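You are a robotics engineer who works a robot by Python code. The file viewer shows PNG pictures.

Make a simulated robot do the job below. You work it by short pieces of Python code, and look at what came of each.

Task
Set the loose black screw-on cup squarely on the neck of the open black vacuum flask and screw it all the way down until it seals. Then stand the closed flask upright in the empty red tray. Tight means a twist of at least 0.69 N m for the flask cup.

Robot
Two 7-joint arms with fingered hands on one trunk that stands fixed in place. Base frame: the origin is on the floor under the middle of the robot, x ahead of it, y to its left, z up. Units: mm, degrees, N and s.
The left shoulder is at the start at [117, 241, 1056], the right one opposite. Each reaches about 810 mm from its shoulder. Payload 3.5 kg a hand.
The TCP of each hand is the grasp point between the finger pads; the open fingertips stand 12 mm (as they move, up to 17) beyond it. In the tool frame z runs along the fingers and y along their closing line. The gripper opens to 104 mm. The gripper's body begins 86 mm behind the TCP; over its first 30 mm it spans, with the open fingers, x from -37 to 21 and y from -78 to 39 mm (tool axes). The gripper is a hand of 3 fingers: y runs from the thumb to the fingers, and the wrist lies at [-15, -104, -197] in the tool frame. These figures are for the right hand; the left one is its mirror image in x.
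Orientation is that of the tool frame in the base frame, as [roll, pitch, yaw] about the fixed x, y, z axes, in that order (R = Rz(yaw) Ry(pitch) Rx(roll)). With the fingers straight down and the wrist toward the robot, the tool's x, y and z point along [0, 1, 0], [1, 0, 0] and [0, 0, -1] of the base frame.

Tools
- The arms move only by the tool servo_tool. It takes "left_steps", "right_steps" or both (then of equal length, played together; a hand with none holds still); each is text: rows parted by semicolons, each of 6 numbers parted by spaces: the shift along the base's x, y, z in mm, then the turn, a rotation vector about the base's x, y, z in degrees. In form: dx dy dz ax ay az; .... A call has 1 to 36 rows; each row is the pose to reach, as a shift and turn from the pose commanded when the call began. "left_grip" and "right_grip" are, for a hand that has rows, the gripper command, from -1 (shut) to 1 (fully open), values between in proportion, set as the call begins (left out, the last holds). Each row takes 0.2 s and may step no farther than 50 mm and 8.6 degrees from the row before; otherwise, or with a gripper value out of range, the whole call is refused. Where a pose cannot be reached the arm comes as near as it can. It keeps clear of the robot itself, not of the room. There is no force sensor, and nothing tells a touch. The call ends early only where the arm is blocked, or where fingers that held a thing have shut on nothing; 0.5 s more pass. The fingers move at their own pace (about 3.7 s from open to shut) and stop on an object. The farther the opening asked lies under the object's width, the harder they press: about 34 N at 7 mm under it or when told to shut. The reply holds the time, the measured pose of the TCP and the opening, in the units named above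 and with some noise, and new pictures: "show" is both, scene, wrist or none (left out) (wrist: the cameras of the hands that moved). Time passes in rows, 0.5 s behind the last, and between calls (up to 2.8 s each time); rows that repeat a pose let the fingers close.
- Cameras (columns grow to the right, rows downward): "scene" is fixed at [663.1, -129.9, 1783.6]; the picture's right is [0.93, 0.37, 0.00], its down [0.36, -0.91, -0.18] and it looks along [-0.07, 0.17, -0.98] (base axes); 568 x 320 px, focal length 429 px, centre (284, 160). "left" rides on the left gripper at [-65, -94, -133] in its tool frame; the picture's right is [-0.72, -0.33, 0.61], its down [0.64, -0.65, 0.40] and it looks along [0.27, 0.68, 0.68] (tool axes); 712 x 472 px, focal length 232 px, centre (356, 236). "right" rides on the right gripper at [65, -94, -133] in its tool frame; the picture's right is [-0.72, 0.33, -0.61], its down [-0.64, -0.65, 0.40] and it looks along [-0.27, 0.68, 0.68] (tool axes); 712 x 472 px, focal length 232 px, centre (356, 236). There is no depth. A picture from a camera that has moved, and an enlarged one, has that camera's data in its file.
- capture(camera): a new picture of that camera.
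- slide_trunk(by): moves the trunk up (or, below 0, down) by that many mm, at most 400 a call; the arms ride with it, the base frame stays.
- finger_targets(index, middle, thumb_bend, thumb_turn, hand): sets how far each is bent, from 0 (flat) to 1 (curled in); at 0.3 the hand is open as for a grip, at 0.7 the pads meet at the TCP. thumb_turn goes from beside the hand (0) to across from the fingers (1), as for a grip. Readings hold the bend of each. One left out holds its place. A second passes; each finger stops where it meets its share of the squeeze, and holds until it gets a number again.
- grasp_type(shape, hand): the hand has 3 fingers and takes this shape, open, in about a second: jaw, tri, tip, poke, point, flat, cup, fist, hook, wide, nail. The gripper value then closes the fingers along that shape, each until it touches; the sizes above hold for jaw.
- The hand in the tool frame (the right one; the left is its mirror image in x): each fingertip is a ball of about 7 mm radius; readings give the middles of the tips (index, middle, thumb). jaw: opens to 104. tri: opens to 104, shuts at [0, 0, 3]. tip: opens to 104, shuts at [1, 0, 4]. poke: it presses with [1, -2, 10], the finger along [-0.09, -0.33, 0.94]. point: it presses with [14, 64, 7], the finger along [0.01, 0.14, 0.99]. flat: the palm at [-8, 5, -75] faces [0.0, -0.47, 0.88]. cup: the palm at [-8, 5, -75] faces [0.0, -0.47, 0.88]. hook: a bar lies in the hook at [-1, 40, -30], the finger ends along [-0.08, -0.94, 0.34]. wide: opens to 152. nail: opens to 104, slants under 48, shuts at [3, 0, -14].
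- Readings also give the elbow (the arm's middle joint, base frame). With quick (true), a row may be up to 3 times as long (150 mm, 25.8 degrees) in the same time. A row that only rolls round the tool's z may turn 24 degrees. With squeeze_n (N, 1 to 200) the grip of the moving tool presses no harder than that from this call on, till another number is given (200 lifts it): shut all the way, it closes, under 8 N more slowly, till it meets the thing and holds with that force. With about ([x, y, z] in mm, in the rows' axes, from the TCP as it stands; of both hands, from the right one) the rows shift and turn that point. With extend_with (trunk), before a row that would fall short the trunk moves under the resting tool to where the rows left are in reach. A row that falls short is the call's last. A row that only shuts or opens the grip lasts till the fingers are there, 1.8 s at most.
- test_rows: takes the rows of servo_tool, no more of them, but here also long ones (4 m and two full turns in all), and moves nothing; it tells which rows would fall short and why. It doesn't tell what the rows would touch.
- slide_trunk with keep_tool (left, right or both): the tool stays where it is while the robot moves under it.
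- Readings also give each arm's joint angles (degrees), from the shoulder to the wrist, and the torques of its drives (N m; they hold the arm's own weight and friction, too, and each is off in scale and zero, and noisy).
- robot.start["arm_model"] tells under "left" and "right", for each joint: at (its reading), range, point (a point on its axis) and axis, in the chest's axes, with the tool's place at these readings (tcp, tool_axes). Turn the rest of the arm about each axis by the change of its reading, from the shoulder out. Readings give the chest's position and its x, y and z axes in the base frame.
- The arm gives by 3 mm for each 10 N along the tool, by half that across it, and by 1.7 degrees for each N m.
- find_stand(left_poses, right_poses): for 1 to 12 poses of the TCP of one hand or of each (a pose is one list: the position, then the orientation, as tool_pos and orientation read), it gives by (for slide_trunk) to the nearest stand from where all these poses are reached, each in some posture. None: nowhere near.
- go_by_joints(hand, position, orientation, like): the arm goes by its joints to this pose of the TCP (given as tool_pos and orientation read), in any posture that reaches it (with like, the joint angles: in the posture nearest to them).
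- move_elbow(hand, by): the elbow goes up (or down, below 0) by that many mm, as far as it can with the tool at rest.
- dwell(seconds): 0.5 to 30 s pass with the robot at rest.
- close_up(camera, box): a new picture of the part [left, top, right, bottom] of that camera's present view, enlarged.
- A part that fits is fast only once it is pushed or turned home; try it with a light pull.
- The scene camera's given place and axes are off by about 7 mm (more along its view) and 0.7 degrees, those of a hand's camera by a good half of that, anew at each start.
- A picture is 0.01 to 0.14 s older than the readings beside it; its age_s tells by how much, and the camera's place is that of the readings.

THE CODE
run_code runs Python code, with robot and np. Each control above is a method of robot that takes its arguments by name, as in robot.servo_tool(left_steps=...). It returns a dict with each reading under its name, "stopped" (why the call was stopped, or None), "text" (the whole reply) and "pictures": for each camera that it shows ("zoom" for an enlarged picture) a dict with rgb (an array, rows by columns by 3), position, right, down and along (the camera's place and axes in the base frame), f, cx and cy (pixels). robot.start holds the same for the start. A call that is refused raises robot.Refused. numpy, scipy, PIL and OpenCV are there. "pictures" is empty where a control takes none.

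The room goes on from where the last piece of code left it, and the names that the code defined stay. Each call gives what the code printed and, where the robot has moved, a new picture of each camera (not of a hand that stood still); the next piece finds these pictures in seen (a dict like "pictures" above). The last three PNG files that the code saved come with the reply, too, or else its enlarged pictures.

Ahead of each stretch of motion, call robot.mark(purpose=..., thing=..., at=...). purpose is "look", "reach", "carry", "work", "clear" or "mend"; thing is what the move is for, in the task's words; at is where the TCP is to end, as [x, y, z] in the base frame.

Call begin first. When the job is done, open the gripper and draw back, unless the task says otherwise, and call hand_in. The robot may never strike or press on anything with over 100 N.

Request:
begin()

```text
The code runs in /workdir/runs/start0.
t: 0.0
left_tool_pos: [559.5, 88.9, 1068.7]
left_orientation: [180.0, 0.0, 90.0]
left_gripper_width: 103.5
left_shape: jaw
left_bend: [0.3, 0.3, 0.3, 0.97]
left_fingertips: [[-6.4, 58.1, 3.2], [11.1, 59.5, 3.7], [0.7, -58.8, 2.0]]
left_joint angles: [110.2, 19.7, -53.8, 98.8, 60.5, -115.2, 62.4]
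left_joint torques: [12.52, -0.03, 5.15, -0.46, -0.5, 0.36, 0.09]
left_elbow: [406.9, 321.2, 1095.0]
right_tool_pos: [507.3, -298.1, 1145.8]
right_orientation: [180.0, 0.0, 89.9]
right_gripper_width: 103.6
right_shape: jaw
right_bend: [0.3, 0.3, 0.3, 0.97]
right_fingertips: [[5.3, 57.5, 3.6], [-10.4, 59.0, 3.4], [0.5, -58.9, 2.0]]
right_joint angles: [120.9, 52.1, -49.1, 101.9, -99.1, 115.2, -137.0]
right_joint torques: [9.07, -1.39, 5.45, -0.73, -0.31, -0.76, 0.07]
right_elbow: [308.4, -468.6, 1127.3]
trunk travel left (down, up): [-156.0, 598.0]
chest position: [97.8, 0.4, 1061.6]
chest axes: [[0.9626, -0.0002, -0.2711], [0.0002, 1.0, 0.0], [0.2711, -0.0001, 0.9626]]
at 0 s; pictures: scene, right, left
```

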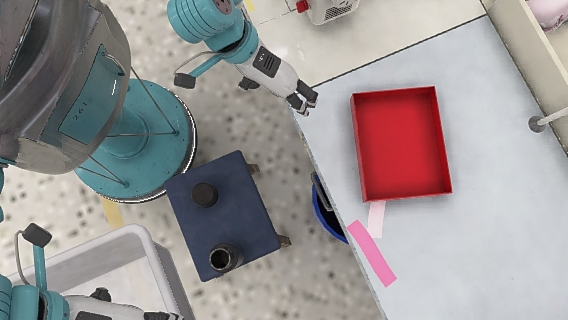

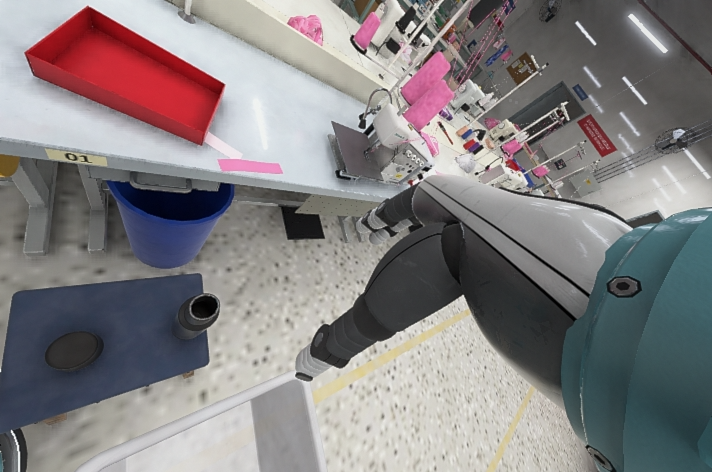

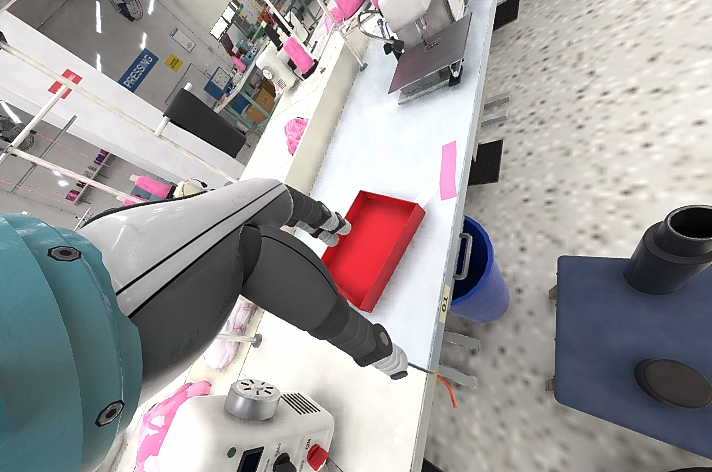

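```python
import json
from PIL import Image
print(robot.start.keys())
print(robot.start["arm_model"])
P0=robot.start["pictures"]
for k,v in P0.items():
    print(k,{a:b for a,b in v.items() if a!='rgb'})
z1=robot.close_up(camera="scene",box=[160,140,310,290])
z2=robot.close_up(camera="right",box=[0,250,240,440])
z3=robot.close_up(camera="left",box=[540,190,712,440])
for z in (z1,z2,z3):
    v=z['pictures']['zoom']; print(v['rgb'].shape,{a:b for a,b in v.items() if a!='rgb'})
```

```text
dict_keys(['stopped', 'text', 't', 'left_tool_pos', 'left_orientation', 'left_gripper_width', 'left_shape', 'left_bend', 'left_fingertips', 'left_joint angles', 'left_joint torques', 'left_elbow', 'right_tool_pos', 'right_orientation', 'right_gripper_width', 'right_shape', 'right_bend', 'right_fingertips', 'right_joint angles', 'right_joint torques', 'right_elbow', 'trunk travel left (down, up)', 'chest position', 'chest axes', 'pictures', 'arm_model'])
{'left': {'at': [110.21, 19.75, -53.8, 98.78, 60.5, -115.17, 62.45], 'range': [[-66.0, 170.0], [-23.0, 147.0], [-147.0, 147.0], [2.0, 144.0], [-164.0, 164.0], [-115.0, 115.0], [-172.0, 172.0]], 'point': [[20.0, 173.5, 0.0], [20.0, 240.5, 0.0], [99.9, 271.1, 29.4], [287.9, 320.6, 116.7], [305.7, 255.4, 181.5], [289.9, 103.5, 293.4], [333.6, 103.6, 260.0]], 'axis': [[0.0, -1.0, 0.0], [-0.3455, 0.0, 0.9384], [-0.8832, -0.3379, -0.3252], [0.4661, -0.5558, -0.6883], [0.0837, 0.8022, -0.5912], [-0.5371, -0.4634, -0.7048], [-0.7953, -0.0004, 0.6063]], 'slides': [False, False, False, False, False, False, False], 'tcp': [443.8, 88.5, 131.7], 'tool_axes': [[-0.0009, 1.0, -0.0005], [0.9628, 0.001, 0.2703], [0.2703, -0.0002, -0.9628]]}, 'right': {'at': [120.9, 52.08, -49.1, 101.95, -99.14, 115.16, -136.97], 'range': [[-66.0, 170.0], [-23.0, 147.0], [-147.0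, 147.0], [2.0, 144.0], [-164.0, 164.0], [-115.0, 115.0], [-172.0, 172.0]], 'point': [[20.0, -173.5, 0.0], [20.0, -240.5, 0.0], [67.7, -311.9, 28.6], [184.1, -465.1, 120.1], [205.5, -429.5, 204.0], [217.3, -312.5, 352.4], [261.1, -312.5, 319.1]], 'axis': [[0.0, -1.0, 0.0], [0.5136, 0.0, -0.858], [0.5273, -0.7889, 0.3156], [-0.8314, -0.4024, 0.3833], [0.0624, 0.6177, 0.7839], [-0.4132, 0.7309, -0.5431], [0.7958, -0.0002, -0.6056]], 'slides': [False, False, False, False, False, False, False], 'tcp': [371.3, -297.5, 190.8], 'tool_axes': [[0.0001, 1.0, -0.0002], [0.9626, 0.0, 0.2711], [0.2711, -0.0002, -0.9626]]}}
scene {'position': array([ 663.1, -129.9, 1783.6]), 'right': array([0.9307, 0.3658, 0.    ]), 'down': array([ 0.3595, -0.9147, -0.1848]), 'along': array([-0.0676,  0.172 , -0.9828]), 'f': 429.0, 'cx': 284.0, 'cy': 160.0, 'age_s': 0.038}
right {'position': array([ 412. , -232.5, 1277. ]), 'right': array([ 0.3254, -0.7185,  0.6147]), 'down': array([-0.6529, -0.641 , -0.4036]), 'along': array([ 0.684 , -0.27  , -0.6777]), 'f': 232.5, 'cx': 356.0, 'cy': 236.0, 'age_s': 0.033}
left {'position': array([ 466.8,   23.5, 1199.9]), 'right': array([-0.3265, -0.7196, -0.6128]), 'down': array([-0.6544,  0.6399, -0.4029]), 'along': array([ 0.6821,  0.2694, -0.6798]), 'f': 232.5, 'cx': 356.0, 'cy': 236.0, 'age_s': 0.047}
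(320, 568, 3) {'position': array([ 663.1, -129.9, 1783.6]), 'right': array([0.9307, 0.3658, 0.    ]), 'down': array([ 0.3595, -0.9147, -0.1848]), 'along': array([-0.0676,  0.172 , -0.9828]), 'f': 915.2, 'cx': 388.5, 'cy': 42.7, 'age_s': 0.038}
(472, 712, 3) {'position': array([ 412. , -232.5, 1277. ]), 'right': array([ 0.3254, -0.7185,  0.6147]), 'down': array([-0.6529, -0.641 , -0.4036]), 'along': array([ 0.684 , -0.27  , -0.6777]), 'f': 577.6, 'cx': 884.4, 'cy': -34.8, 'age_s': 0.033}
(472, 712, 3) {'position': array([ 466.8,   23.5, 1199.9]), 'right': array([-0.3265, -0.7196, -0.6128]), 'down': array([-0.6544,  0.6399, -0.4029]), 'along': array([ 0.6821,  0.2694, -0.6798]), 'f': 439.0, 'cx': 39.9, 'cy': 86.8, 'age_s': 0.047}
at 0 s; pictures: 002_zoom.png, 003_zoom.png, 004_zoom.png
```

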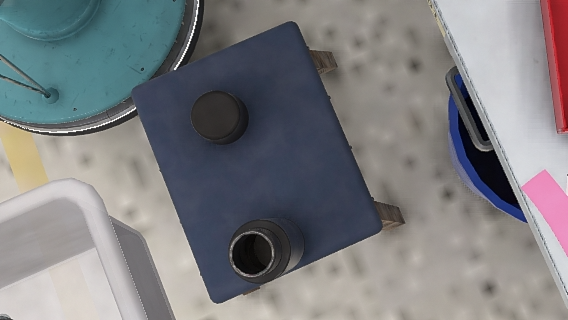

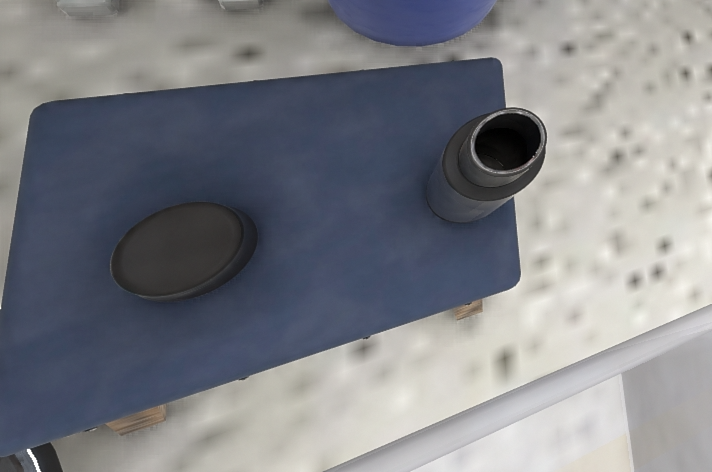

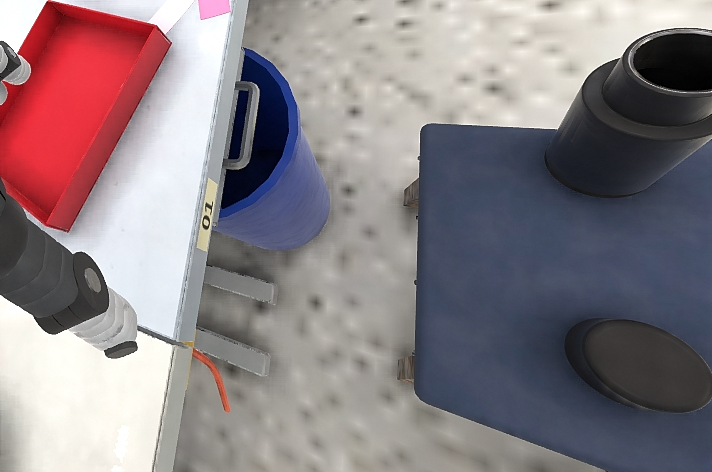

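```python
def zoom(cam,box):
    return robot.close_up(camera=cam,box=box)['pictures']['zoom']
def ray(p,u,v):
    d=p['along']+p['right']*(u-p['cx'])/p['f']+p['down']*(v-p['cy'])/p['f']
    return np.array(p['position'],float),d/np.linalg.norm(d)
def proj(p,X):
    d=np.asarray(X,float)-p['position']
    z=d@p['along']
    return np.stack([p['cx']+p['f']*(d@p['right'])/z,p['cy']+p['f']*(d@p['down'])/z],-1)
def tri(obs):
    A=np.zeros((3,3));b=np.zeros(3)
    for p,u,v in obs:
        o,d=ray(p,u,v);M=np.eye(3)-np.outer(d,d);A+=M;b+=M@o
    X=np.linalg.solve(A,b)
    res=[]
    for p,u,v in obs:
        o,d=ray(p,u,v);res.append(np.linalg.norm(np.cross(X-o,d)))
    return X.round(1),np.round(res,1)
def onz(p,u,v,z):
    o,d=ray(p,u,v);return o+d*(z-o[2])/d[2]
fs=zoom('scene',[184,235,264,280])
fr=zoom('right',[155,285,245,345])
fl=zoom('left',[562,198,712,298])
```

```text
at 0 s; pictures: 005_zoom.png, 006_zoom.png, 007_zoom.png
```

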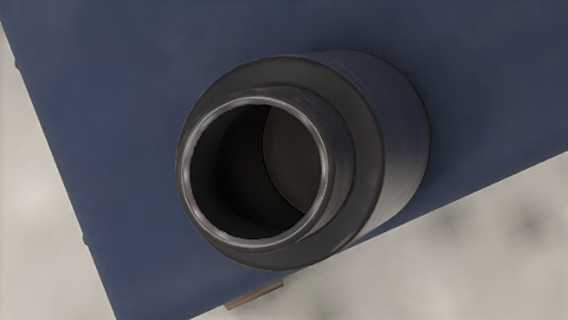

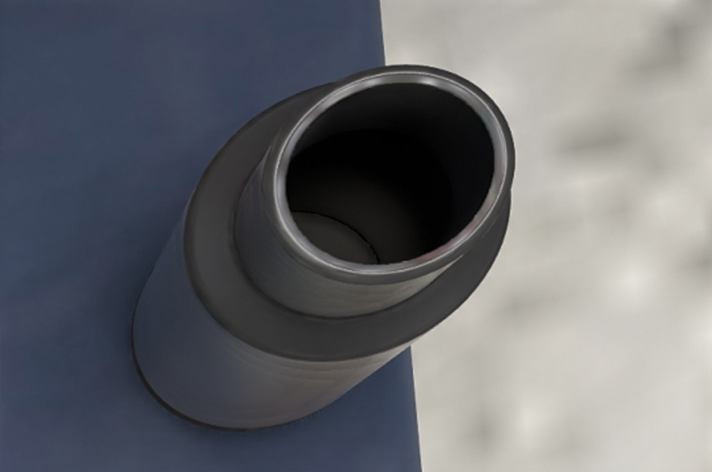

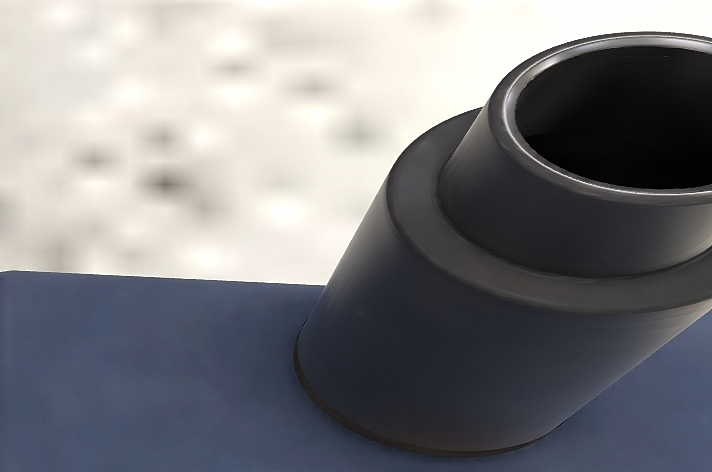

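```python
cs=zoom('scene',[164,172,244,217])
cr=zoom('right',[30,320,120,380])
cl=zoom('left',[616,350,712,414])
```

```text
at 0 s; pictures: 008_zoom.png, 009_zoom.png, 010_zoom.png
```

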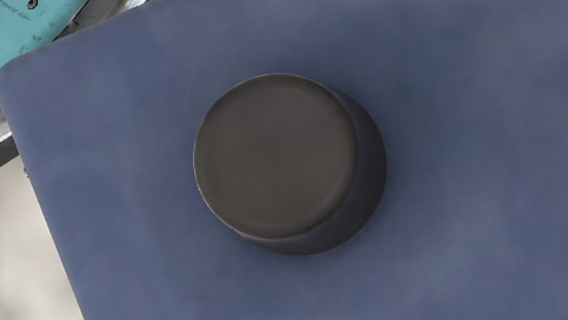

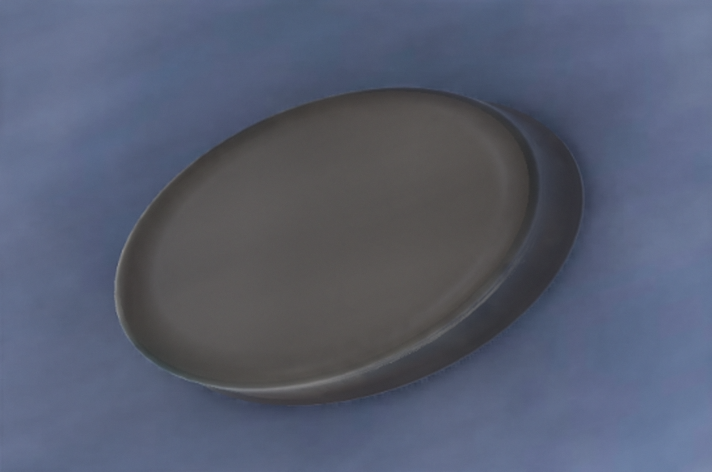

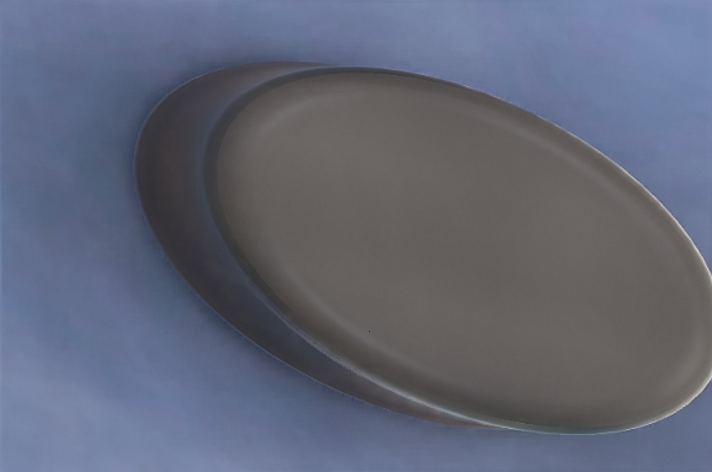

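```python
from scipy.optimize import least_squares
from scipy.spatial.transform import Rotation as Rot
import cv2
print('neck',tri([(fs,256,172),(fr,391,173),(fl,652,118)]))
print('cup top',tri([(cs,276,156),(cr,328,236),(cl,460,250)]))
def cres(p,pts,c,z,r):
    return [np.linalg.norm(onz(p,u,v,z)[:2]-c)-r for u,v in pts]
inner=[(fs,[(189,175),(255,104),(322,172),(255,239)]),(fr,[(286,185),(400,82),(495,160),(375,264),(328,108)]),(fl,[(516,110),(640,46),(660,189),(560,165)])]
shoulder=[(fs,[(176,165),(283,56),(385,165),(280,270)]),(fr,[(184,235),(320,361),(230,336),(510,205),(240,130)]),(fl,[(387,190),(600,313),(470,283),(440,124)])]
bottom=[(fs,[(431,135),(410,80),(415,190)]),(fr,[(132,335),(160,403),(240,430),(300,417)]),(fl,[(293,355),(340,422),(470,457),(530,445)])]
neckbase=[(fs,[(356,165),(340,115),(338,220)]),(fr,[(235,225),(270,298),(340,318),(400,305)]),(fl,[(438,190),(490,252),(600,278),(680,267)])]
ctop=[(cs,[(193,160),(275,73),(358,155),(275,239)]),(cr,[(114,295),(400,88),(537,190),(255,390),(230,140),(440,332)]),(cl,[(205,170),(350,67),(575,433),(600,152),(330,355)])]
cbot=[(cs,[(387,165),(300,255),(360,228),(365,110)]),(cr,[(584,195),(550,130),(310,404),(500,330)]),(cl,[(135,165),(200,77),(270,353),(420,418)])]
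def fit(obs,x0):
    f=lambda x:np.concatenate([cres(p,pts,x[:2],x[2],x[3]) for p,pts in obs])
    s=least_squares(f,x0);return s.x.round(1),np.abs(s.fun).max().round(1)
for n,o in [('inner',inner),('neckbase',neckbase),('shoulder',shoulder),('bottom',bottom)]:
    print(n,fit(o,[520,-240,800,30]))
for n,o in [('ctop',ctop),('cbot',cbot)]:
    print(n,fit(o,[420,-100,700,30]))
S=P0['scene'];Rr=P0['right'];L=P0['left']
print('tray top corners')
print(tri([(S,351,94),(Rr,25,53),(L,371,312)]))
print(tri([(S,364,201),(Rr,207,132),(L,425,212)]))
print(tri([(S,453,193),(Rr,225,84),(L,360,190)]))
print(tri([(S,435,86),(Rr,88,6)]))
```

```text
neck (array([ 537.3, -229. ,  724.8]), array([2.4, 2.3, 1.5]))
cup top (array([395.8, -95.1, 534.3]), array([4. , 2.8, 1.7]))
inner (array([ 537.3, -229.3,  725.7,   22.4]), np.float64(3.0))
neckbase (array([ 538.3, -230.2,  667.2,   27.5]), np.float64(2.2))
shoulder (array([ 537.6, -228.9,  667.2,   37.5]), np.float64(3.5))
bottom (array([ 537.8, -228.7,  479.5,   37.1]), np.float64(3.8))
ctop (array([396.3, -96. , 530.9,  34.2]), np.float64(5.7))
cbot (array([397.6, -95.4, 499.6,  38.5]), np.float64(5.3))
tray top corners
(array([684.7, 239.5, 805.3]), array([ 9.2,  7.6, 15.4]))
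(array([800.6,  18.1, 803.8]), array([ 1.6, 14.5, 14.5]))
(array([982.2, 108.3, 809.7]), array([1.8, 0.3, 1.5]))
(array([868.4, 340.7, 804.2]), array([2.1, 2.1]))
at 0 s; pictures: none, as the robot has not moved
```

```python
h1=zoom('scene',[170,20,350,121])
ts=zoom('scene',[290,70,540,211])
bs=zoom('scene',[0,200,213,320])
```

```text
at 0 s; pictures: 011_zoom.png, 012_zoom.png, 013_zoom.png
```

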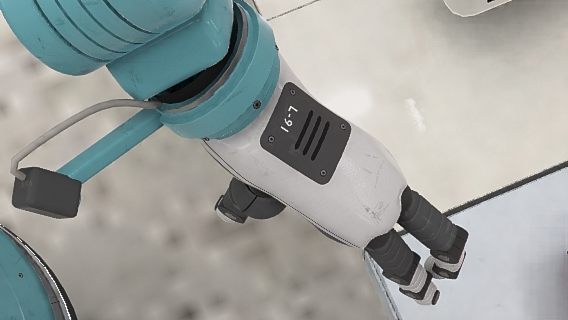

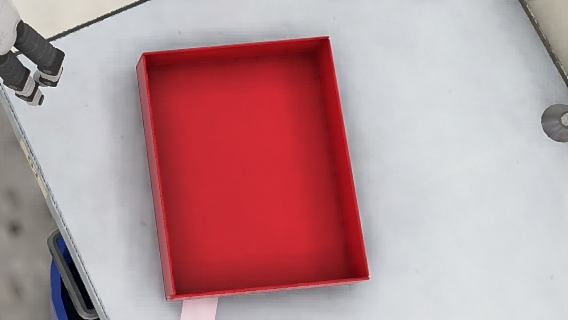

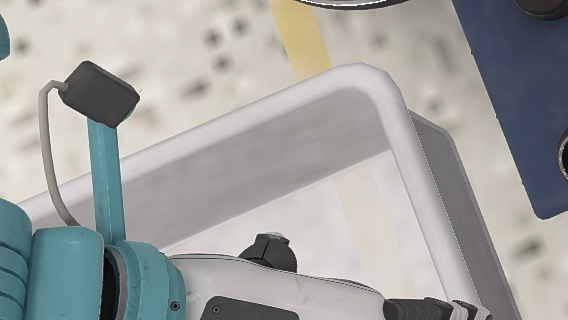

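```python
tr=zoom('right',[10,0,300,192])
tl=zoom('left',[260,130,540,316])
ts2=zoom('scene',[270,180,483,300])
```

```text
at 0 s; pictures: 014_zoom.png, 015_zoom.png, 016_zoom.png
```

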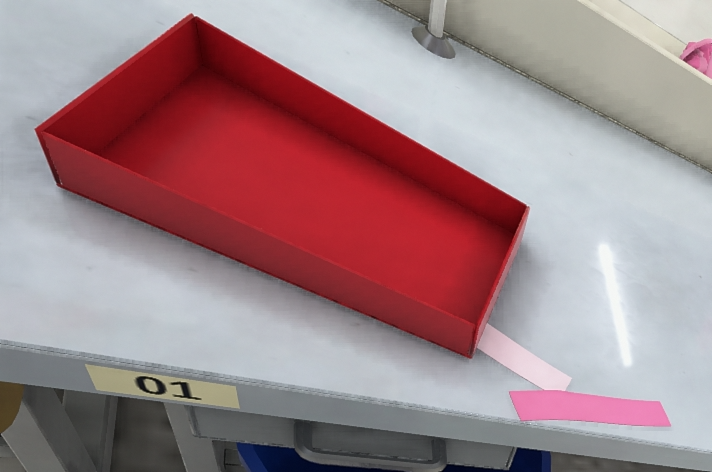

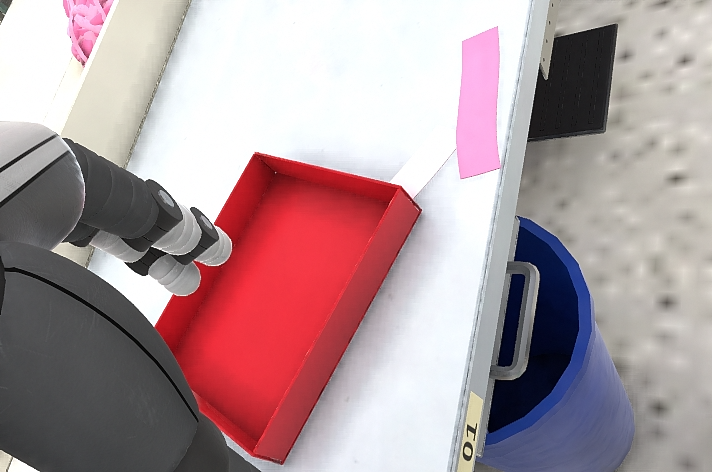

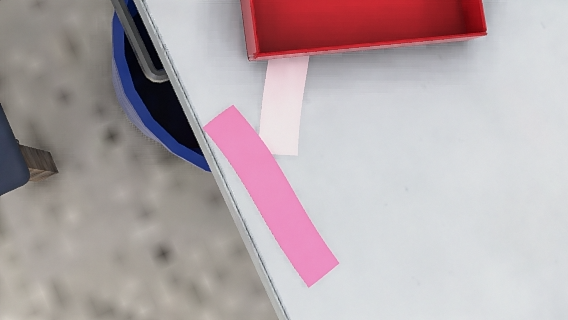

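```python
for p in (fs,cs,ts,ts2,bs,h1,S): p['cam']='scene'
for p in (fr,cr,tr,Rr): p['cam']='right'
for p in (fl,cl,tl,L): p['cam']='left'
CAL={'scene':np.zeros(6),'right':np.zeros(6),'left':np.zeros(6)}
def corr(p,cal=None):
    c=(cal or CAL)[p['cam']]
    M=np.stack([p['right'],p['down'],p['along']],1)
    M2=M@Rot.from_rotvec(np.radians(c[3:])).as_matrix()
    q=dict(p);q['position']=p['position']+M@c[:3];q['right'],q['down'],q['along']=M2.T
    return q
PTS={'A':[(ts,143,53),(tr,36,130),(tl,252,456)],'B':[(ts,172,298),(tr,475,328),(tl,401,186)],'C':[(ts,369,278),(tr,529,207),(tl,254,152)],'D':[(ts,329,37),(tr,192,14)],
"A0":[(ts,137,67),(tr,58,186),(tl,283,464)],"B0":[(ts,165,300),(tr,472,359),(tl,422,210)],
'p1':[(ts2,204,127),(tr,520,420),(tl,500,169)],'p2':[(ts2,233,105),(tr,510,391),(tl,460,179)],'p3':[(ts2,339,264),(tr,661,402),(tl,463,40)],'p4':[(ts2,309,288),(tr,671,426),(tl,498,27)]}
names=list(PTS)
X0=np.array([tri(PTS[n])[0] for n in names])
def unpack(x):
    cal={'scene':x[0:6],'right':x[6:12],'left':x[12:18]}
    X=x[18:48].reshape(-1,3); g=x[48:]
    return cal,X,g
def res(x):
    cal,X,g=unpack(x); r=[]
    r+=list(cal['scene']/np.array([4,4,7,.4,.4,.4]))+list(cal['right']/np.array([2.3,2.3,3.5,.25,.25,.25]))+list(cal['left']/np.array([2.3,2.3,3.5,.25,.25,.25]))
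    for n,Xi in zip(names,X):
        for p,u,v in PTS[n]:
            r+=list((proj(corr(p,cal),Xi)-[u,v])/1.2)
    r+=list((X[:4,2]-X[:4,2].mean())/.3)+list((X[4:,2]-X[4:,2].mean())/.5)
    for k,o in enumerate([inner,neckbase,shoulder,bottom]):
        for p,pts in o: r+=list(np.array(cres(corr(p,cal),pts,g[0:2],g[4+2*k],g[5+2*k]))/0.7)
    for p,pts in ctop: r+=list(np.array(cres(corr(p,cal),pts,g[2:4],g[12],g[13]))/0.9)
    for p,pts in cbot: r+=list(np.array(cres(corr(p,cal),pts,g[2:4],g[10],g[14]))/0.7)
    return np.array(r)
x0=np.concatenate([np.zeros(18),X0.ravel(),[537,-229,397,-95,725,22,667,27,667,37,480,37,535,34,38]])
s=least_squares(res,x0)
cal,X,g=unpack(s.x);np.set_printoptions(suppress=True,precision=2,linewidth=150)
print(cal);print(dict(zip(names,X.round(1))));print(g); print(np.sqrt(np.mean(s.fun**2)),np.abs(s.fun).max())
sd=np.sqrt(np.diag(np.linalg.inv(s.jac.T@s.jac)));print(sd[48:],sd[18:48])
CAL={k:v.copy() for k,v in cal.items()}
print('bin corner',tri([(corr(bs),375,78),(corr(Rr),85,470)]))
```

```text
{'scene': array([-0.49, -2.52,  1.32, -0.49,  0.13, -0.02]), 'right': array([ 1.16, -0.74,  1.64, -0.17, -0.08,  0.03]), 'left': array([ 0.75,  0.69, -0.64,  0.05,  0.04, -0.06])}
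{'A': array([692.9, 245.5, 806.2]), 'B': array([807.9,  16.9, 806.4]), 'C': array([985.5, 106.7, 806.3]), 'D': array([869.1, 334.3, 806.3]), 'A0': array([693.6, 245.8, 762.1]), 'B0': array([809.9,  16.6, 762.3]), 'p1': array([792. , -52.9, 762. ]), 'p2': array([810.5, -25.3, 762.1]), 'p3': array([ 941.5, -120.6,  762.1]), 'p4': array([ 923.4, -148.3,  762. ])}
[ 539.34 -232.37  397.44  -97.88  720.02   22.44  665.37   28.19  658.85   37.63  471.61   37.81  525.59   34.26   37.41]
0.46411575775629904 1.834031352882844
[2.25 2.17 2.23 2.11 5.92 0.29 6.77 0.48 6.62 0.41 9.23 0.52 8.42 0.42 0.48] [3.26 4.03 5.11 3.99 2.4  5.11 5.57 3.14 5.11 4.72 4.81 5.12 3.28 4.1  5.47 4.01 2.47 5.46 3.82 2.16 5.46 3.99 2.27 5.46 5.07 2.3  5.47 4.91 2.3
 5.47]
bin corner (array([ 250. , -266.6,  456.4]), array([1.8, 1.8]))
at 0 s; pictures: none, as the robot has not moved
```

```python
def Rdown(yawy):
    # fingers down, tool y pointing along heading yawy
    a=np.radians(yawy);y=np.array([np.cos(a),np.sin(a),0]);z=np.array([0,0,-1.]);return np.stack([np.cross(y,z),y,z],1)
def Rside(a,t=0):
    a=np.radians(a);t=np.radians(t)
    z=np.array([np.cos(a)*np.cos(t),np.sin(a)*np.cos(t),-np.sin(t)]);y=np.array([-np.sin(a),np.cos(a),0]);return np.stack([np.cross(y,z),y,z],1)
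def rpy(R): return Rot.from_matrix(R).as_euler('xyz',degrees=True)
def Rof(o): return Rot.from_euler('xyz',o,degrees=True).as_matrix()
def pose(p,R): return [float(v) for v in list(p)+list(rpy(R))]
import warnings;warnings.filterwarnings('ignore')
for a in (-50,-65,-80,-95):
    r=robot.find_stand(left_poses=[pose([539,-232,615],Rside(a)),pose([839,176,910],Rside(-25))])
    print(a,r['text'])
r=robot.find_stand(right_poses=[pose([397,-98,500],Rdown(a)) for a in (0,45,90)]+[pose([539,-232,700],Rdown(a)) for a in (-60,-30,0,45,90,120,150)])
print(r['text'])
AM=robot.start['arm_model']
def fk(side,q,chest_p,chest_R,full=False):
    m=AM[side];R=np.eye(3);t=np.zeros(3);pts=[]
    for i in range(7):
        ax=np.array(m['axis'][i]);ax=ax/np.linalg.norm(ax);p=np.array(m['point'][i])
        pts.append(chest_p+chest_R@(R@p+t))
        Ri=Rot.from_rotvec(ax*np.radians(q[i]-m['at'][i])).as_matrix()
        t=t+R@(p-Ri@p);R=R@Ri
    P=chest_p+chest_R@(R@np.array(m['tcp'])+t);RR=chest_R@R@np.array(m['tool_axes']).T
    return (P,RR,pts) if full else (P,RR)
st=robot.start
cp=np.array(st['chest position']);cR=np.array(st['chest axes']).T
print(fk('left',st['left_joint angles'],cp,cR,True));print(fk('right',st['right_joint angles'],cp,cR,True))
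```

```text
-50 by: None
-65 by: None
-80 by: -100.0
-95 by: -100.0
by: -100.0
(array([ 560.48,   88.5 , 1067.94]), array([[ 0.,  1., -0.],
       [ 1., -0.,  0.],
       [ 0., -0., -1.]]), [array([ 117.09,  173.9 , 1056.18]), array([ 117.1 ,  240.9 , 1056.18]), array([ 202.02,  271.4 , 1062.8 ]), array([ 406.71,  320.68, 1095.84]), array([ 441.32,  255.42, 1153.38]), array([ 456.24,  103.47, 1265.36]), array([ 489.24,  103.56, 1221.35])])
(array([ 506.76, -297.48, 1144.53]), array([[ 0.,  1., -0.],
       [ 1., -0.,  0.],
       [-0., -0., -1.]]), [array([ 117.02, -173.1 , 1056.18]), array([ 117.  , -240.1 , 1056.18]), array([ 170.64, -311.54, 1070.77]), array([ 307.41, -464.82, 1127.28]), array([ 350.81, -429.32, 1202.25]), array([ 402.58, -312.48, 1341.96]), array([ 435.65, -312.48, 1297.99])])
at 0 s; pictures: scene
```

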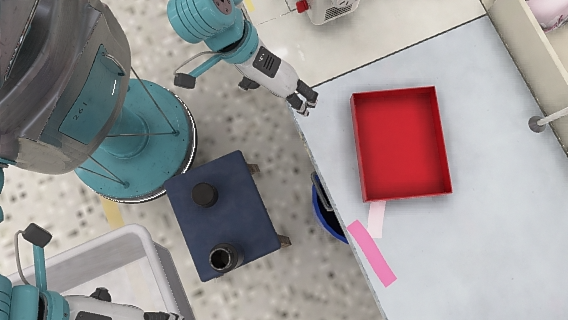

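```python
for a in (-70,-75,-80,-90,-100,-110,-120):
    print(a,[robot.find_stand(left_poses=[pose([539,-232,615],Rside(a,t))])['by'] for t in (0,15)],
      robot.find_stand(left_poses=[pose(np.array([539,-232,615])+k*Rside(a)[:,2],Rside(a)) for k in (-100,0,30)])['by'])
for a in (0,-20,-40,-60,-80):
    print('tray',a,robot.find_stand(left_poses=[pose([839,176,910],Rside(a))])['by'])
for a in (-120,-90,-60,-30,0,30,60,90,120,150,180):
    print('right',a,robot.find_stand(right_poses=[pose([539,-232,700],Rdown(a))])['by'],robot.find_stand(right_poses=[pose([397,-98,500],Rdown(a))])['by'])
```

```text
-70 [-100.0, -100.0] None
-75 [-100.0, -100.0] -100.0
-80 [-100.0, -100.0] -100.0
-90 [-100.0, -100.0] -100.0
-100 [-100.0, -100.0] -100.0
-110 [None, -100.0] None
-120 [None, -100.0] None
tray 0 -100.0
tray -20 -100.0
tray -40 -100.0
tray -60 -100.0
tray -80 None
right -120 -100.0 -100.0
right -90 0.0 -100.0
right -60 0.0 -100.0
right -30 0.0 0.0
right 0 0.0 0.0
right 30 0.0 0.0
right 60 0.0 0.0
right 90 -100.0 0.0
right 120 -100.0 -100.0
right 150 -100.0 -100.0
right 180 -100.0 -100.0
at 0 s; pictures: scene
```

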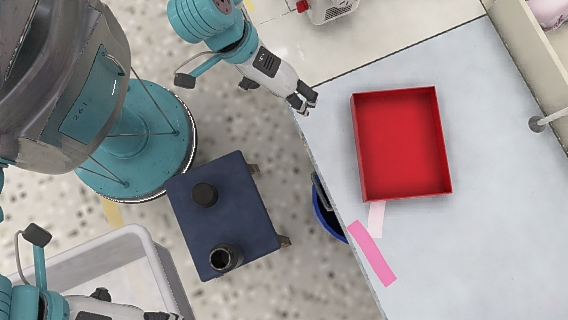

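```python
Sc=corr(S)
print([onz(Sc,u,v,762).round() for u,v in [(288,95),(340,222),(386,319),(485,15),(250,15)]])
robot.mark(purpose="reach",thing="black screw-on cup",at=[397,-98,502])
r=robot.slide_trunk(by=-110)
print(r['text'])
```

```text
[array([546., 200., 762.]), array([774., -46., 762.]), array([ 946., -213.,  762.]), array([940., 586., 762.]), array([377., 364., 762.])]
t: 1.9
left_tool_pos: [559.2, 89.7, 959.8]
left_orientation: [179.7, 0.1, 90.1]
left_gripper_width: 103.5
left_shape: jaw
left_bend: [0.3, 0.3, 0.3, 0.97]
left_fingertips: [[-6.4, 58.1, 3.2], [11.1, 59.5, 3.7], [0.7, -58.8, 2.0]]
left_joint angles: [124.1, 24.2, -58.4, 109.2, 71.1, -115.3, 73.8]
left_joint torques: [11.09, 0.51, 4.86, -1.46, -0.64, 0.35, 0.03]
left_elbow: [444.6, 341.4, 1008.8]
right_tool_pos: [505.8, -298.2, 1036.1]
right_orientation: [179.6, 0.1, 90.0]
right_gripper_width: 103.6
right_shape: jaw
right_bend: [0.3, 0.3, 0.3, 0.97]
right_fingertips: [[5.3, 57.5, 3.6], [-10.4, 59.0, 3.4], [0.5, -58.9, 2.0]]
right_joint angles: [135.3, 58.3, -52.2, 110.5, -89.8, 115.2, -130.6]
right_joint torques: [7.29, -1.73, 4.32, -1.32, -0.45, -0.83, 0.05]
right_elbow: [327.0, -486.9, 1024.7]
trunk travel left (down, up): [-46.0, 708.0]
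chest position: [146.5, -0.5, 953.5]
chest axes: [[0.9127, 0.0, -0.4086], [0.0, 1.0, 0.0], [0.4086, 0.0, 0.9127]]
at 2 s; pictures: scene, right, left
```

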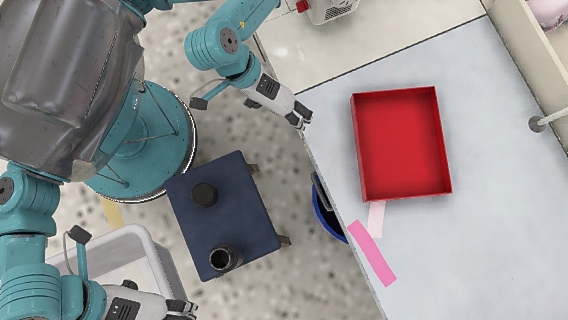

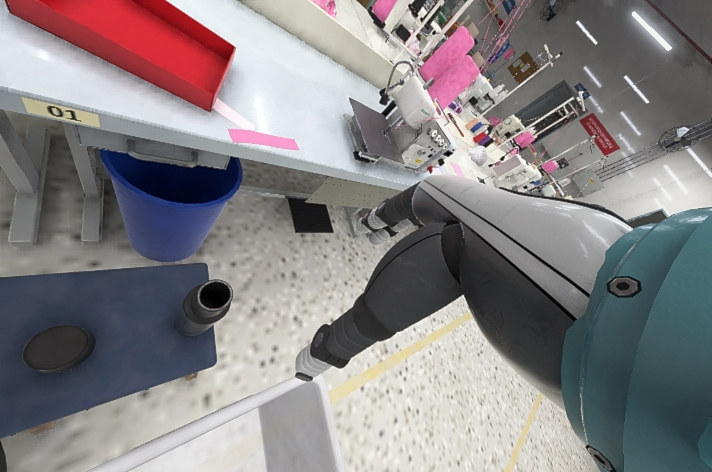

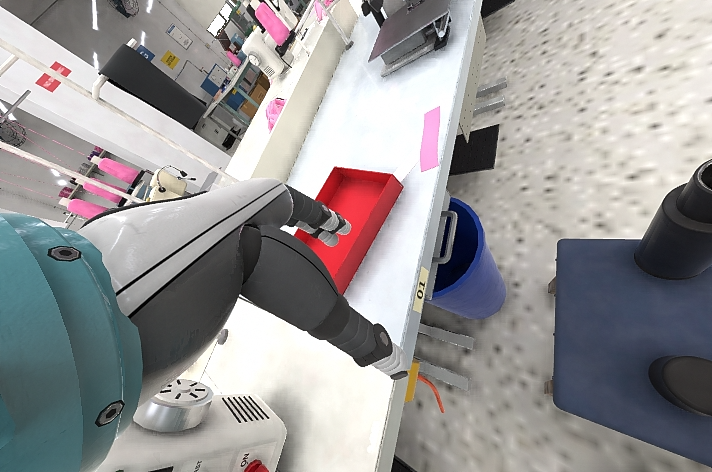

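```python
last=r
fr2=zoom('right',[160,272,262,340]);cr2=zoom('right',[15,318,105,378]);fl2=zoom('left',[550,155,712,285])
fr2['cam']='right';cr2['cam']='right';fl2['cam']='left'
def rows_txt(rows): return '; '.join(' '.join('%.2f'%v for v in r) for r in rows)
def rel(p0,R0,p,R): return list(np.asarray(p,float)-p0)+list(np.degrees(Rot.from_matrix(R@R0.T).as_rotvec()))
p0=np.array(last['right_tool_pos']);R0=Rof(last['right_orientation'])
for y0 in (60,90,120,150):
    way=[([397,-98,800],y0),([397,-98,502],y0),([397,-98,790],y0),([539,-232,790],y0),([539,-232,700],y0)]+[([539,-232,700],y0-30*k) for k in range(1,12)]
    rows=[list(np.array(p)-p0)+[0,0,y] for p,y in way]
    print(y0,robot.test_rows(right_steps=rows_txt(rows))['text'])
```

```text
60 right hand would fall short: row 1, 2, 3, 4, 5, 6 (row 1: joint 4 at its end (1 is at the shoulder); short by 105.0 mm and 19.0 degrees; another posture of the arm reaches the last pose; with extend_with the robot looks for a place from which the rows are in reach)
right fingertips at the last pose, as now bent (base frame): [[534.0, -173.0, 696.0], [551.0, -172.0, 695.0], [540.0, -290.0, 697.0]]
90 right hand would fall short: row 1, 2, 3, 4, 5, 6, 7 (row 1: joint 7 at its end (1 is at the shoulder); short by 35.0 mm and 10.0 degrees; another posture of the arm reaches the last pose; with extend_with the robot looks for a place from which the rows are in reach)
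right fingertips at the last pose, as now bent (base frame): [[506.0, -184.0, 696.0], [520.0, -175.0, 695.0], [569.0, -282.0, 697.0]]
120 right hand would fall short: row 1, 2, 3, 4, 5, 6, 7, 8 (row 1: joint 6, 7 at its end (1 is at the shoulder); short by 117.0 mm and 43.0 degrees; another posture of the arm reaches the last pose; with extend_with the robot looks for a place from which the rows are in reach)
right fingertips at the last pose, as now bent (base frame): [[487.0, -207.0, 696.0], [494.0, -192.0, 695.0], [591.0, -261.0, 697.0]]
150 right hand would fall short: row 1, 2, 3, 4, 5, 6, 7, 8, 9 (row 1: joint 6, 7 at its end (1 is at the shoulder); short by 174.0 mm and 80.0 degrees; another posture of the arm reaches the last pose; with extend_with the robot looks for a place from which the rows are in reach)
right fingertips at the last pose, as now bent (base frame): [[482.0, -237.0, 696.0], [481.0, -220.0, 695.0], [599.0, -231.0, 697.0]]
at 2 s; pictures: scene, 074_zoom.png, 075_zoom.png, 076_zoom.png
```

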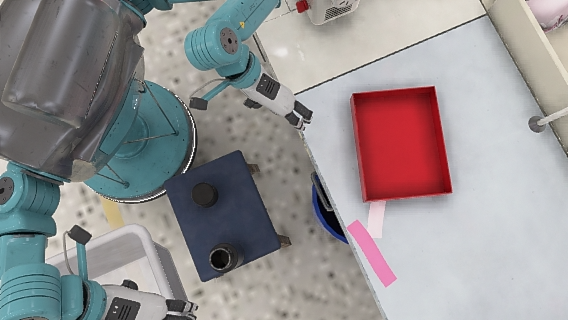

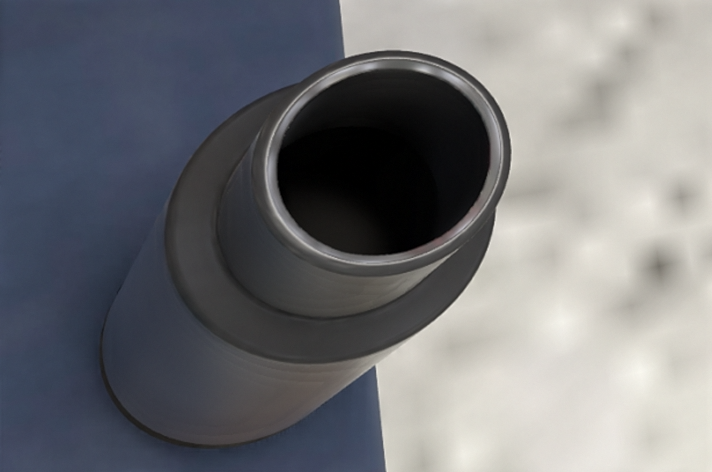

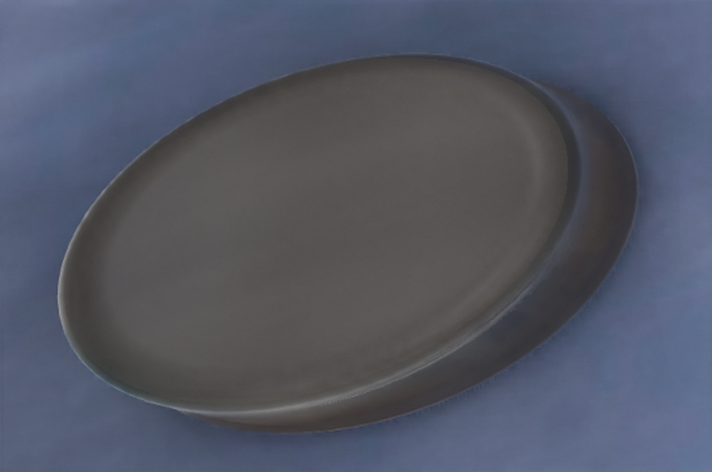

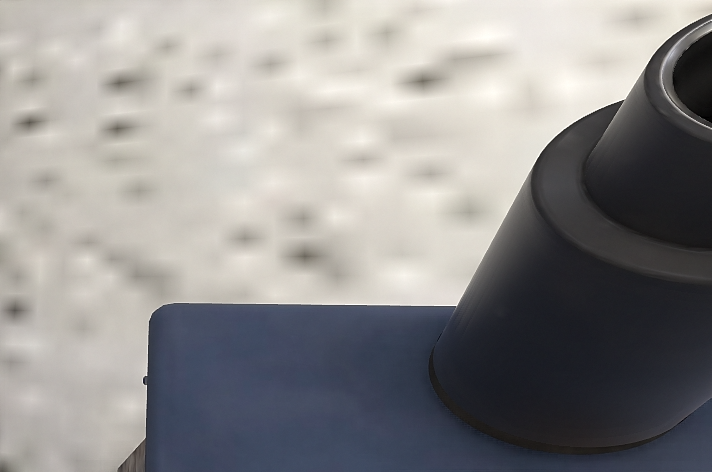

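```python
cp=np.array(last['chest position']);cR=np.array(last['chest axes']).T
def ik(side,p,R,q0,w=0.02,bounded=True,qref=None):
    rg=np.array(AM[side]['range'])
    qref=np.array(q0 if qref is None else qref,float)
    def f(q):
        P,RR=fk(side,q,cp,cR)
        return np.concatenate([P-p,3*np.degrees(Rot.from_matrix(RR@R.T).as_rotvec()),w*(q-qref)])
    if bounded: s=least_squares(f,np.clip(q0,rg[:,0]+.01,rg[:,1]-.01),bounds=(rg[:,0],rg[:,1]))
    else: s=least_squares(f,q0)
    return s.x,np.linalg.norm(s.fun[:6])
q=np.array(last['right_joint angles'])
q,e=ik('right',np.array([539,-232,850]),Rdown(0),q)
q0,e=ik('right',np.array([539,-232,700]),Rdown(0),q)
for sgn in (1,-1):
    q=q0.copy()
    for y in range(0,301 if sgn<0 else 151,30):
        q,e=ik('right',np.array([539,-232,700]),Rdown(sgn*y),q,bounded=False)
        print(sgn*y,q.round(),round(e,1),fk('right',q,cp,cR,True)[2][3].round())
for y0 in (0,20,40):
    way=[([430,-150,760],y0/2),([397,-98,600],y0),([397,-98,502],y0),([420,-120,790],y0),([539,-232,790],y0),([539,-232,700],y0)]+[([539,-232,700],y0-30*k) for k in range(1,14)]
    rows=[list(np.array(p)-p0)+[0,0,y] for p,y in way]
    print(y0,robot.test_rows(right_steps=rows_txt(rows))['text'])
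```

```text
0 [  92.   64.  -77.  135. -136.   80. -107.] 0.0 [ 314. -499.  892.]
30 [  92.   71.  -76.  129. -119.   57. -146.] 0.0 [ 283. -517.  906.]
60 [  90.   69.  -72.  118.  -89.   54. -196.] 0.0 [ 289. -514.  901.]
90 [  90.   61.  -68.  104.  -71.   70. -235.] 0.0 [ 322. -493.  886.]
120 [  93.   51.  -68.   91.  -66.   90. -262.] 0.0 [ 365. -459.  880.]
150 [  97.   41.  -72.   82.  -68.  107. -285.] 0.0 [ 401. -420.  882.]
0 [  92.   64.  -77.  135. -136.   80. -107.] 0.0 [ 314. -499.  892.]
-30 [  92.   52.  -76.  133. -139.  107.  -78.] 0.0 [ 361. -460.  872.]
-60 [  89.   40.  -72.  123. -135.  127.  -54.] 0.0 [ 395. -413.  849.]
-90 [  85.   30.  -63.  110. -130.  142.  -31.] 0.0 [ 409. -371.  822.]
-120 [  79.   22.  -50.   96. -128.  151.   -9.] 0.0 [ 411. -334.  795.]
-150 [  75.   14.  -33.   85. -130.  157.   14.] 0.0 [ 408. -301.  776.]
-180 [  72.    8.  -15.   80. -134.  158.   37.] 0.0 [ 405. -275.  763.]
-210 [  69.    2.    3.   82. -140.  156.   59.] 0.0 [ 398. -254.  752.]
-240 [  66.   -3.   17.   91. -148.  152.   78.] 0.0 [ 387. -234.  740.]
-270 [  63.   -8.   26.  104. -156.  145.   94.] 0.0 [ 372. -209.  727.]
-300 [  58.  -15.   30.  118. -167.  136.  109.] 0.0 [ 351. -178.  715.]
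0 right hand would fall short: row 1, 2, 3, 4, 5, 17, 18, 19 (row 1: joint 4 at its end (1 is at the shoulder); short by 140.0 mm and 0.0 degrees; another posture of the arm reaches the last pose; with extend_with the robot looks for a place from which the rows are in reach)
right fingertips at the last pose, as now bent (base frame): [[593.0, -255.0, 696.0], [586.0, -270.0, 695.0], [489.0, -202.0, 697.0]]
20 right hand would fall short: row 1, 2, 3, 4, 5, 17, 18, 19 (row 1: joint 4 at its end (1 is at the shoulder); short by 138.0 mm and 4.0 degrees; another posture of the arm reaches the last pose; with extend_with the robot looks for a place from which the rows are in reach)
right fingertips at the last pose, as now bent (base frame): [[598.0, -235.0, 696.0], [596.0, -252.0, 695.0], [482.0, -221.0, 697.0]]
40 right hand would fall short: row 1, 2, 3, 4, 5, 18, 19 (row 1: joint 4 at its end (1 is at the shoulder); short by 135.0 mm and 9.0 degrees; another posture of the arm reaches the last pose; with extend_with the robot looks for a place from which the rows are in reach)
right fingertips at the last pose, as now bent (base frame): [[596.0, -215.0, 696.0], [600.0, -232.0, 695.0], [482.0, -242.0, 697.0]]
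at 2 s; pictures: scene
```

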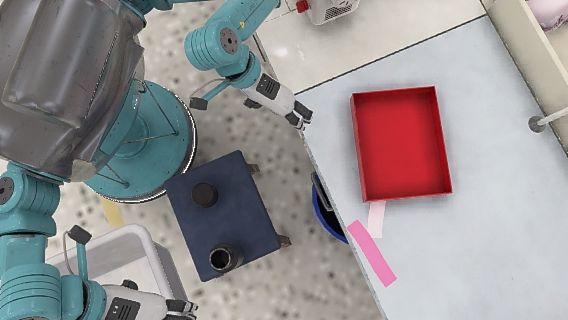

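```python
for q4 in (130,135,140,144):
    pts=fk('right',[90,50,-70,q4,0,0,0],cp,cR,True)[2];print(q4,np.linalg.norm(pts[5]-pts[1]),pts[1])
for yc in (-20,-45,-70):
  for y0 in (30,):
    way=[([500,-160,820],yc*.6),([440,-110,690],yc),([397,-98,575],yc),([397,-98,502],yc),([405,-98,560],yc),([490,-120,770],yc/2),([539,-232,790],y0),([539,-232,700],y0)]+[([539,-232,700],y0-30*k) for k in range(1,13)]
    rows=[list(np.array(p)-p0)+[0,0,y] for p,y in way]
    print(yc,y0,robot.test_rows(right_steps=rows_txt(rows))['text'])
```

```text
130 297.94746051741873 [ 164.75 -241.    945.33]
135 275.88361000577964 [ 164.75 -241.    945.33]
140 253.31109454465994 [ 164.75 -241.    945.33]
144 234.91887647024802 [ 164.75 -241.    945.33]
-20 30 right hand would fall short: row 20 (row 20: joint 3, 7 at its end (1 is at the shoulder); short by 2.0 mm and 23.0 degrees; another posture of the arm reaches the last pose; with extend_with the robot looks for a place from which the rows are in reach)
right fingertips at the last pose, as now bent (base frame): [[587.0, -197.0, 696.0], [597.0, -211.0, 695.0], [489.0, -261.0, 697.0]]
-45 30 right hand would fall short: row 20 (row 20: joint 3, 7 at its end (1 is at the shoulder); short by 2.0 mm and 23.0 degrees; another posture of the arm reaches the last pose; with extend_with the robot looks for a place from which the rows are in reach)
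right fingertips at the last pose, as now bent (base frame): [[587.0, -197.0, 696.0], [597.0, -211.0, 695.0], [489.0, -261.0, 697.0]]
-70 30 right hand would fall short: row 20 (row 20: joint 3, 7 at its end (1 is at the shoulder); short by 2.0 mm and 23.0 degrees; another posture of the arm reaches the last pose; with extend_with the robot looks for a place from which the rows are in reach)
right fingertips at the last pose, as now bent (base frame): [[587.0, -197.0, 696.0], [597.0, -211.0, 695.0], [489.0, -261.0, 697.0]]
at 2 s; pictures: scene
```

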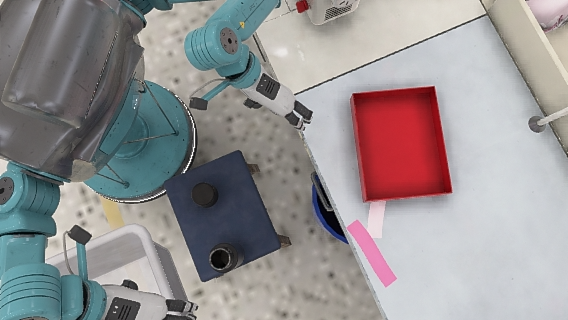

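```python
from scipy.interpolate import CubicSpline, PchipInterpolator
def smooth(way,step=38,astep=7.5,nmin=3,kind='pchip'):
    # way: list of 6-vectors relative to the commanded pose (first, zero, is added)
    W=np.vstack([np.zeros(6),np.array(way,float)])
    d=np.maximum(np.linalg.norm(np.diff(W[:,:3],axis=0),axis=1)/step,np.linalg.norm(np.diff(W[:,3:],axis=0),axis=1)/astep)
    s=np.concatenate([[0],np.cumsum(d)])
    sp=PchipInterpolator(s,W) if kind=='pchip' else CubicSpline(s,W,bc_type='natural')
    n=max(nmin,int(np.ceil(s[-1]))+2)
    while True:
        v=np.minimum(1,np.minimum((np.arange(n)+1)/2.5,(n-np.arange(n))/3.0))
        u=np.cumsum(v)/v.sum()*s[-1]
        rows=sp(u);D=np.diff(np.vstack([np.zeros(6),rows]),axis=0)
        if np.linalg.norm(D[:,:3],axis=1).max()<=min(49,step*1.2) and np.linalg.norm(D[:,3:],axis=1).max()<=astep*1.12: return rows
        n+=1
def cur(side,r=None):
    r=r or last
    return np.array(r[side+'_tool_pos'],float),Rof(r[side+'_orientation'])
def brief(r):
    print('t',r['t'],'stopped',r['stopped'],'chest',r['chest position'])
    for s in ('left','right'):
        print(s,r[s+'_tool_pos'],r[s+'_orientation'],'w',r[s+'_gripper_width'],'q',r[s+'_joint angles'],'tau',r[s+'_joint torques'],'elbow',r[s+'_elbow'],'tips',r[s+'_fingertips'],'bend',r[s+'_bend'])
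p0,R0=cur('right')
way=[rel(p0,R0,p,Rdown(y)) for p,y in [([500,-160,830],0),([445,-108,700],0),([397,-98,570],0)]]
rows=smooth(way,step=42);print(len(rows))
t=robot.test_rows(right_steps=rows_txt(rows));print(t['text'],t.keys())
if 'short' not in t['text']:
    robot.mark(purpose="reach",thing="black screw-on cup",at=[397,-98,502])
    last=robot.servo_tool(right_steps=rows_txt(rows),right_grip=1);brief(last)
```

```text
15
right hand would fall short: row 9, 10, 11, 12, 13, 14, 15 (row 9: joint 4 at its end (1 is at the shoulder); short by 18.0 mm and 0.0 degrees; another posture of the arm reaches the last pose; with extend_with the robot looks for a place from which the rows are in reach)
right fingertips at the last pose, as now bent (base frame): [[456.0, -91.0, 565.0], [457.0, -108.0, 564.0], [339.0, -97.0, 567.0]] dict_keys(['stopped', 'text', 'right hand would fall short', 'right fingertips at the last pose, as now bent (base frame)', 'pictures'])
at 2 s; pictures: scene
```

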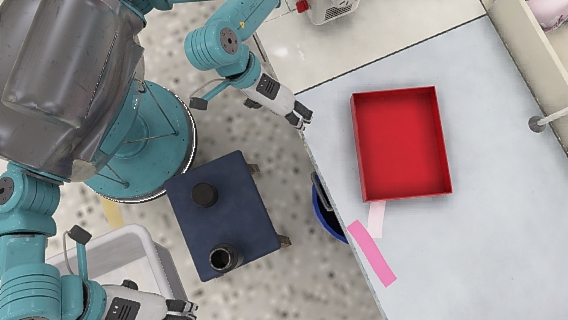

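```python
way=[rel(p0,R0,p,Rdown(y)) for p,y in [([505,-150,835],-14),([458,-92,700],-27),([397,-98,570],-32)]]
rows=smooth(way,step=42);print(len(rows))
t=robot.test_rows(right_steps=rows_txt(rows));print(t['text'])
if not 'row' in str(t['right hand would fall short']) or 'no row' in str(t['right hand would fall short']):
    robot.mark(purpose="reach",thing="black screw-on cup",at=[397,-98,502])
    last=robot.servo_tool(right_steps=rows_txt(rows),right_grip=1);brief(last)
```

```text
16
every row is in reach
right fingertips at the last pose, as now bent (base frame): [[450.0, -123.0, 565.0], [442.0, -138.0, 564.0], [348.0, -66.0, 567.0]]
Traceback (most recent call last):
  File "code15", line 5, in <module>
    if not 'row' in str(t['right hand would fall short']) or 'no row' in str(t['right hand would fall short']):
                        ~^^^^^^^^^^^^^^^^^^^^^^^^^^^^^^^
KeyError: 'right hand would fall short'
at 2 s; pictures: scene
```

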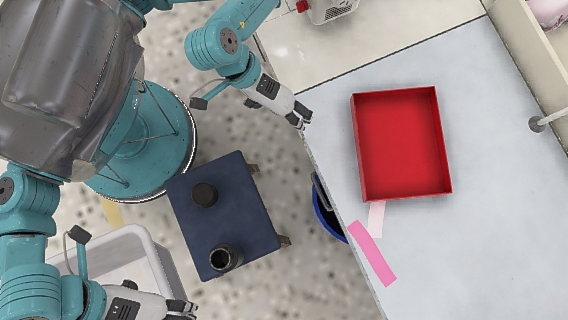

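```python
robot.mark(purpose="reach",thing="black screw-on cup",at=[397,-98,502])
last=robot.servo_tool(right_steps=rows_txt(rows),right_grip=1);brief(last)
def zoom(cam,box):
    p=robot.close_up(camera=cam,box=[int(b) for b in box])['pictures']['zoom'];p['cam']=cam;return p
def cap(cam):
    p=robot.capture(camera=cam)['pictures'][cam];p['cam']=cam;return p
```

```text
t 5.5 stopped None chest [148.4, 0.3, 951.7]
left [561.2, 88.5, 960.0] [179.8, 0.1, 90.1] w 103.5 q [124.3, 24.1, -58.2, 109.0, 71.2, -115.4, 73.7] tau [11.04, 0.25, 5.03, -1.37, -0.56, 0.28, 0.09] elbow [445.3, 341.1, 1007.9] tips [[-6.4, 58.1, 3.2], [11.1, 59.5, 3.7], [0.7, -58.8, 2.0]] bend [0.3, 0.3, 0.3, 0.97]
right [399.2, -95.7, 568.2] [-179.7, -0.2, 58.0] w 103.6 q [107.1, 5.8, -128.2, 131.6, -131.2, 103.3, -12.2] tau [9.15, -0.2, 4.91, 2.08, -0.04, 0.52, 0.0] elbow [461.9, -248.3, 888.1] tips [[5.3, 57.5, 3.6], [-10.4, 59.0, 3.4], [0.5, -58.9, 2.0]] bend [0.3, 0.3, 0.3, 0.97]
at 6 s; pictures: scene, right
```

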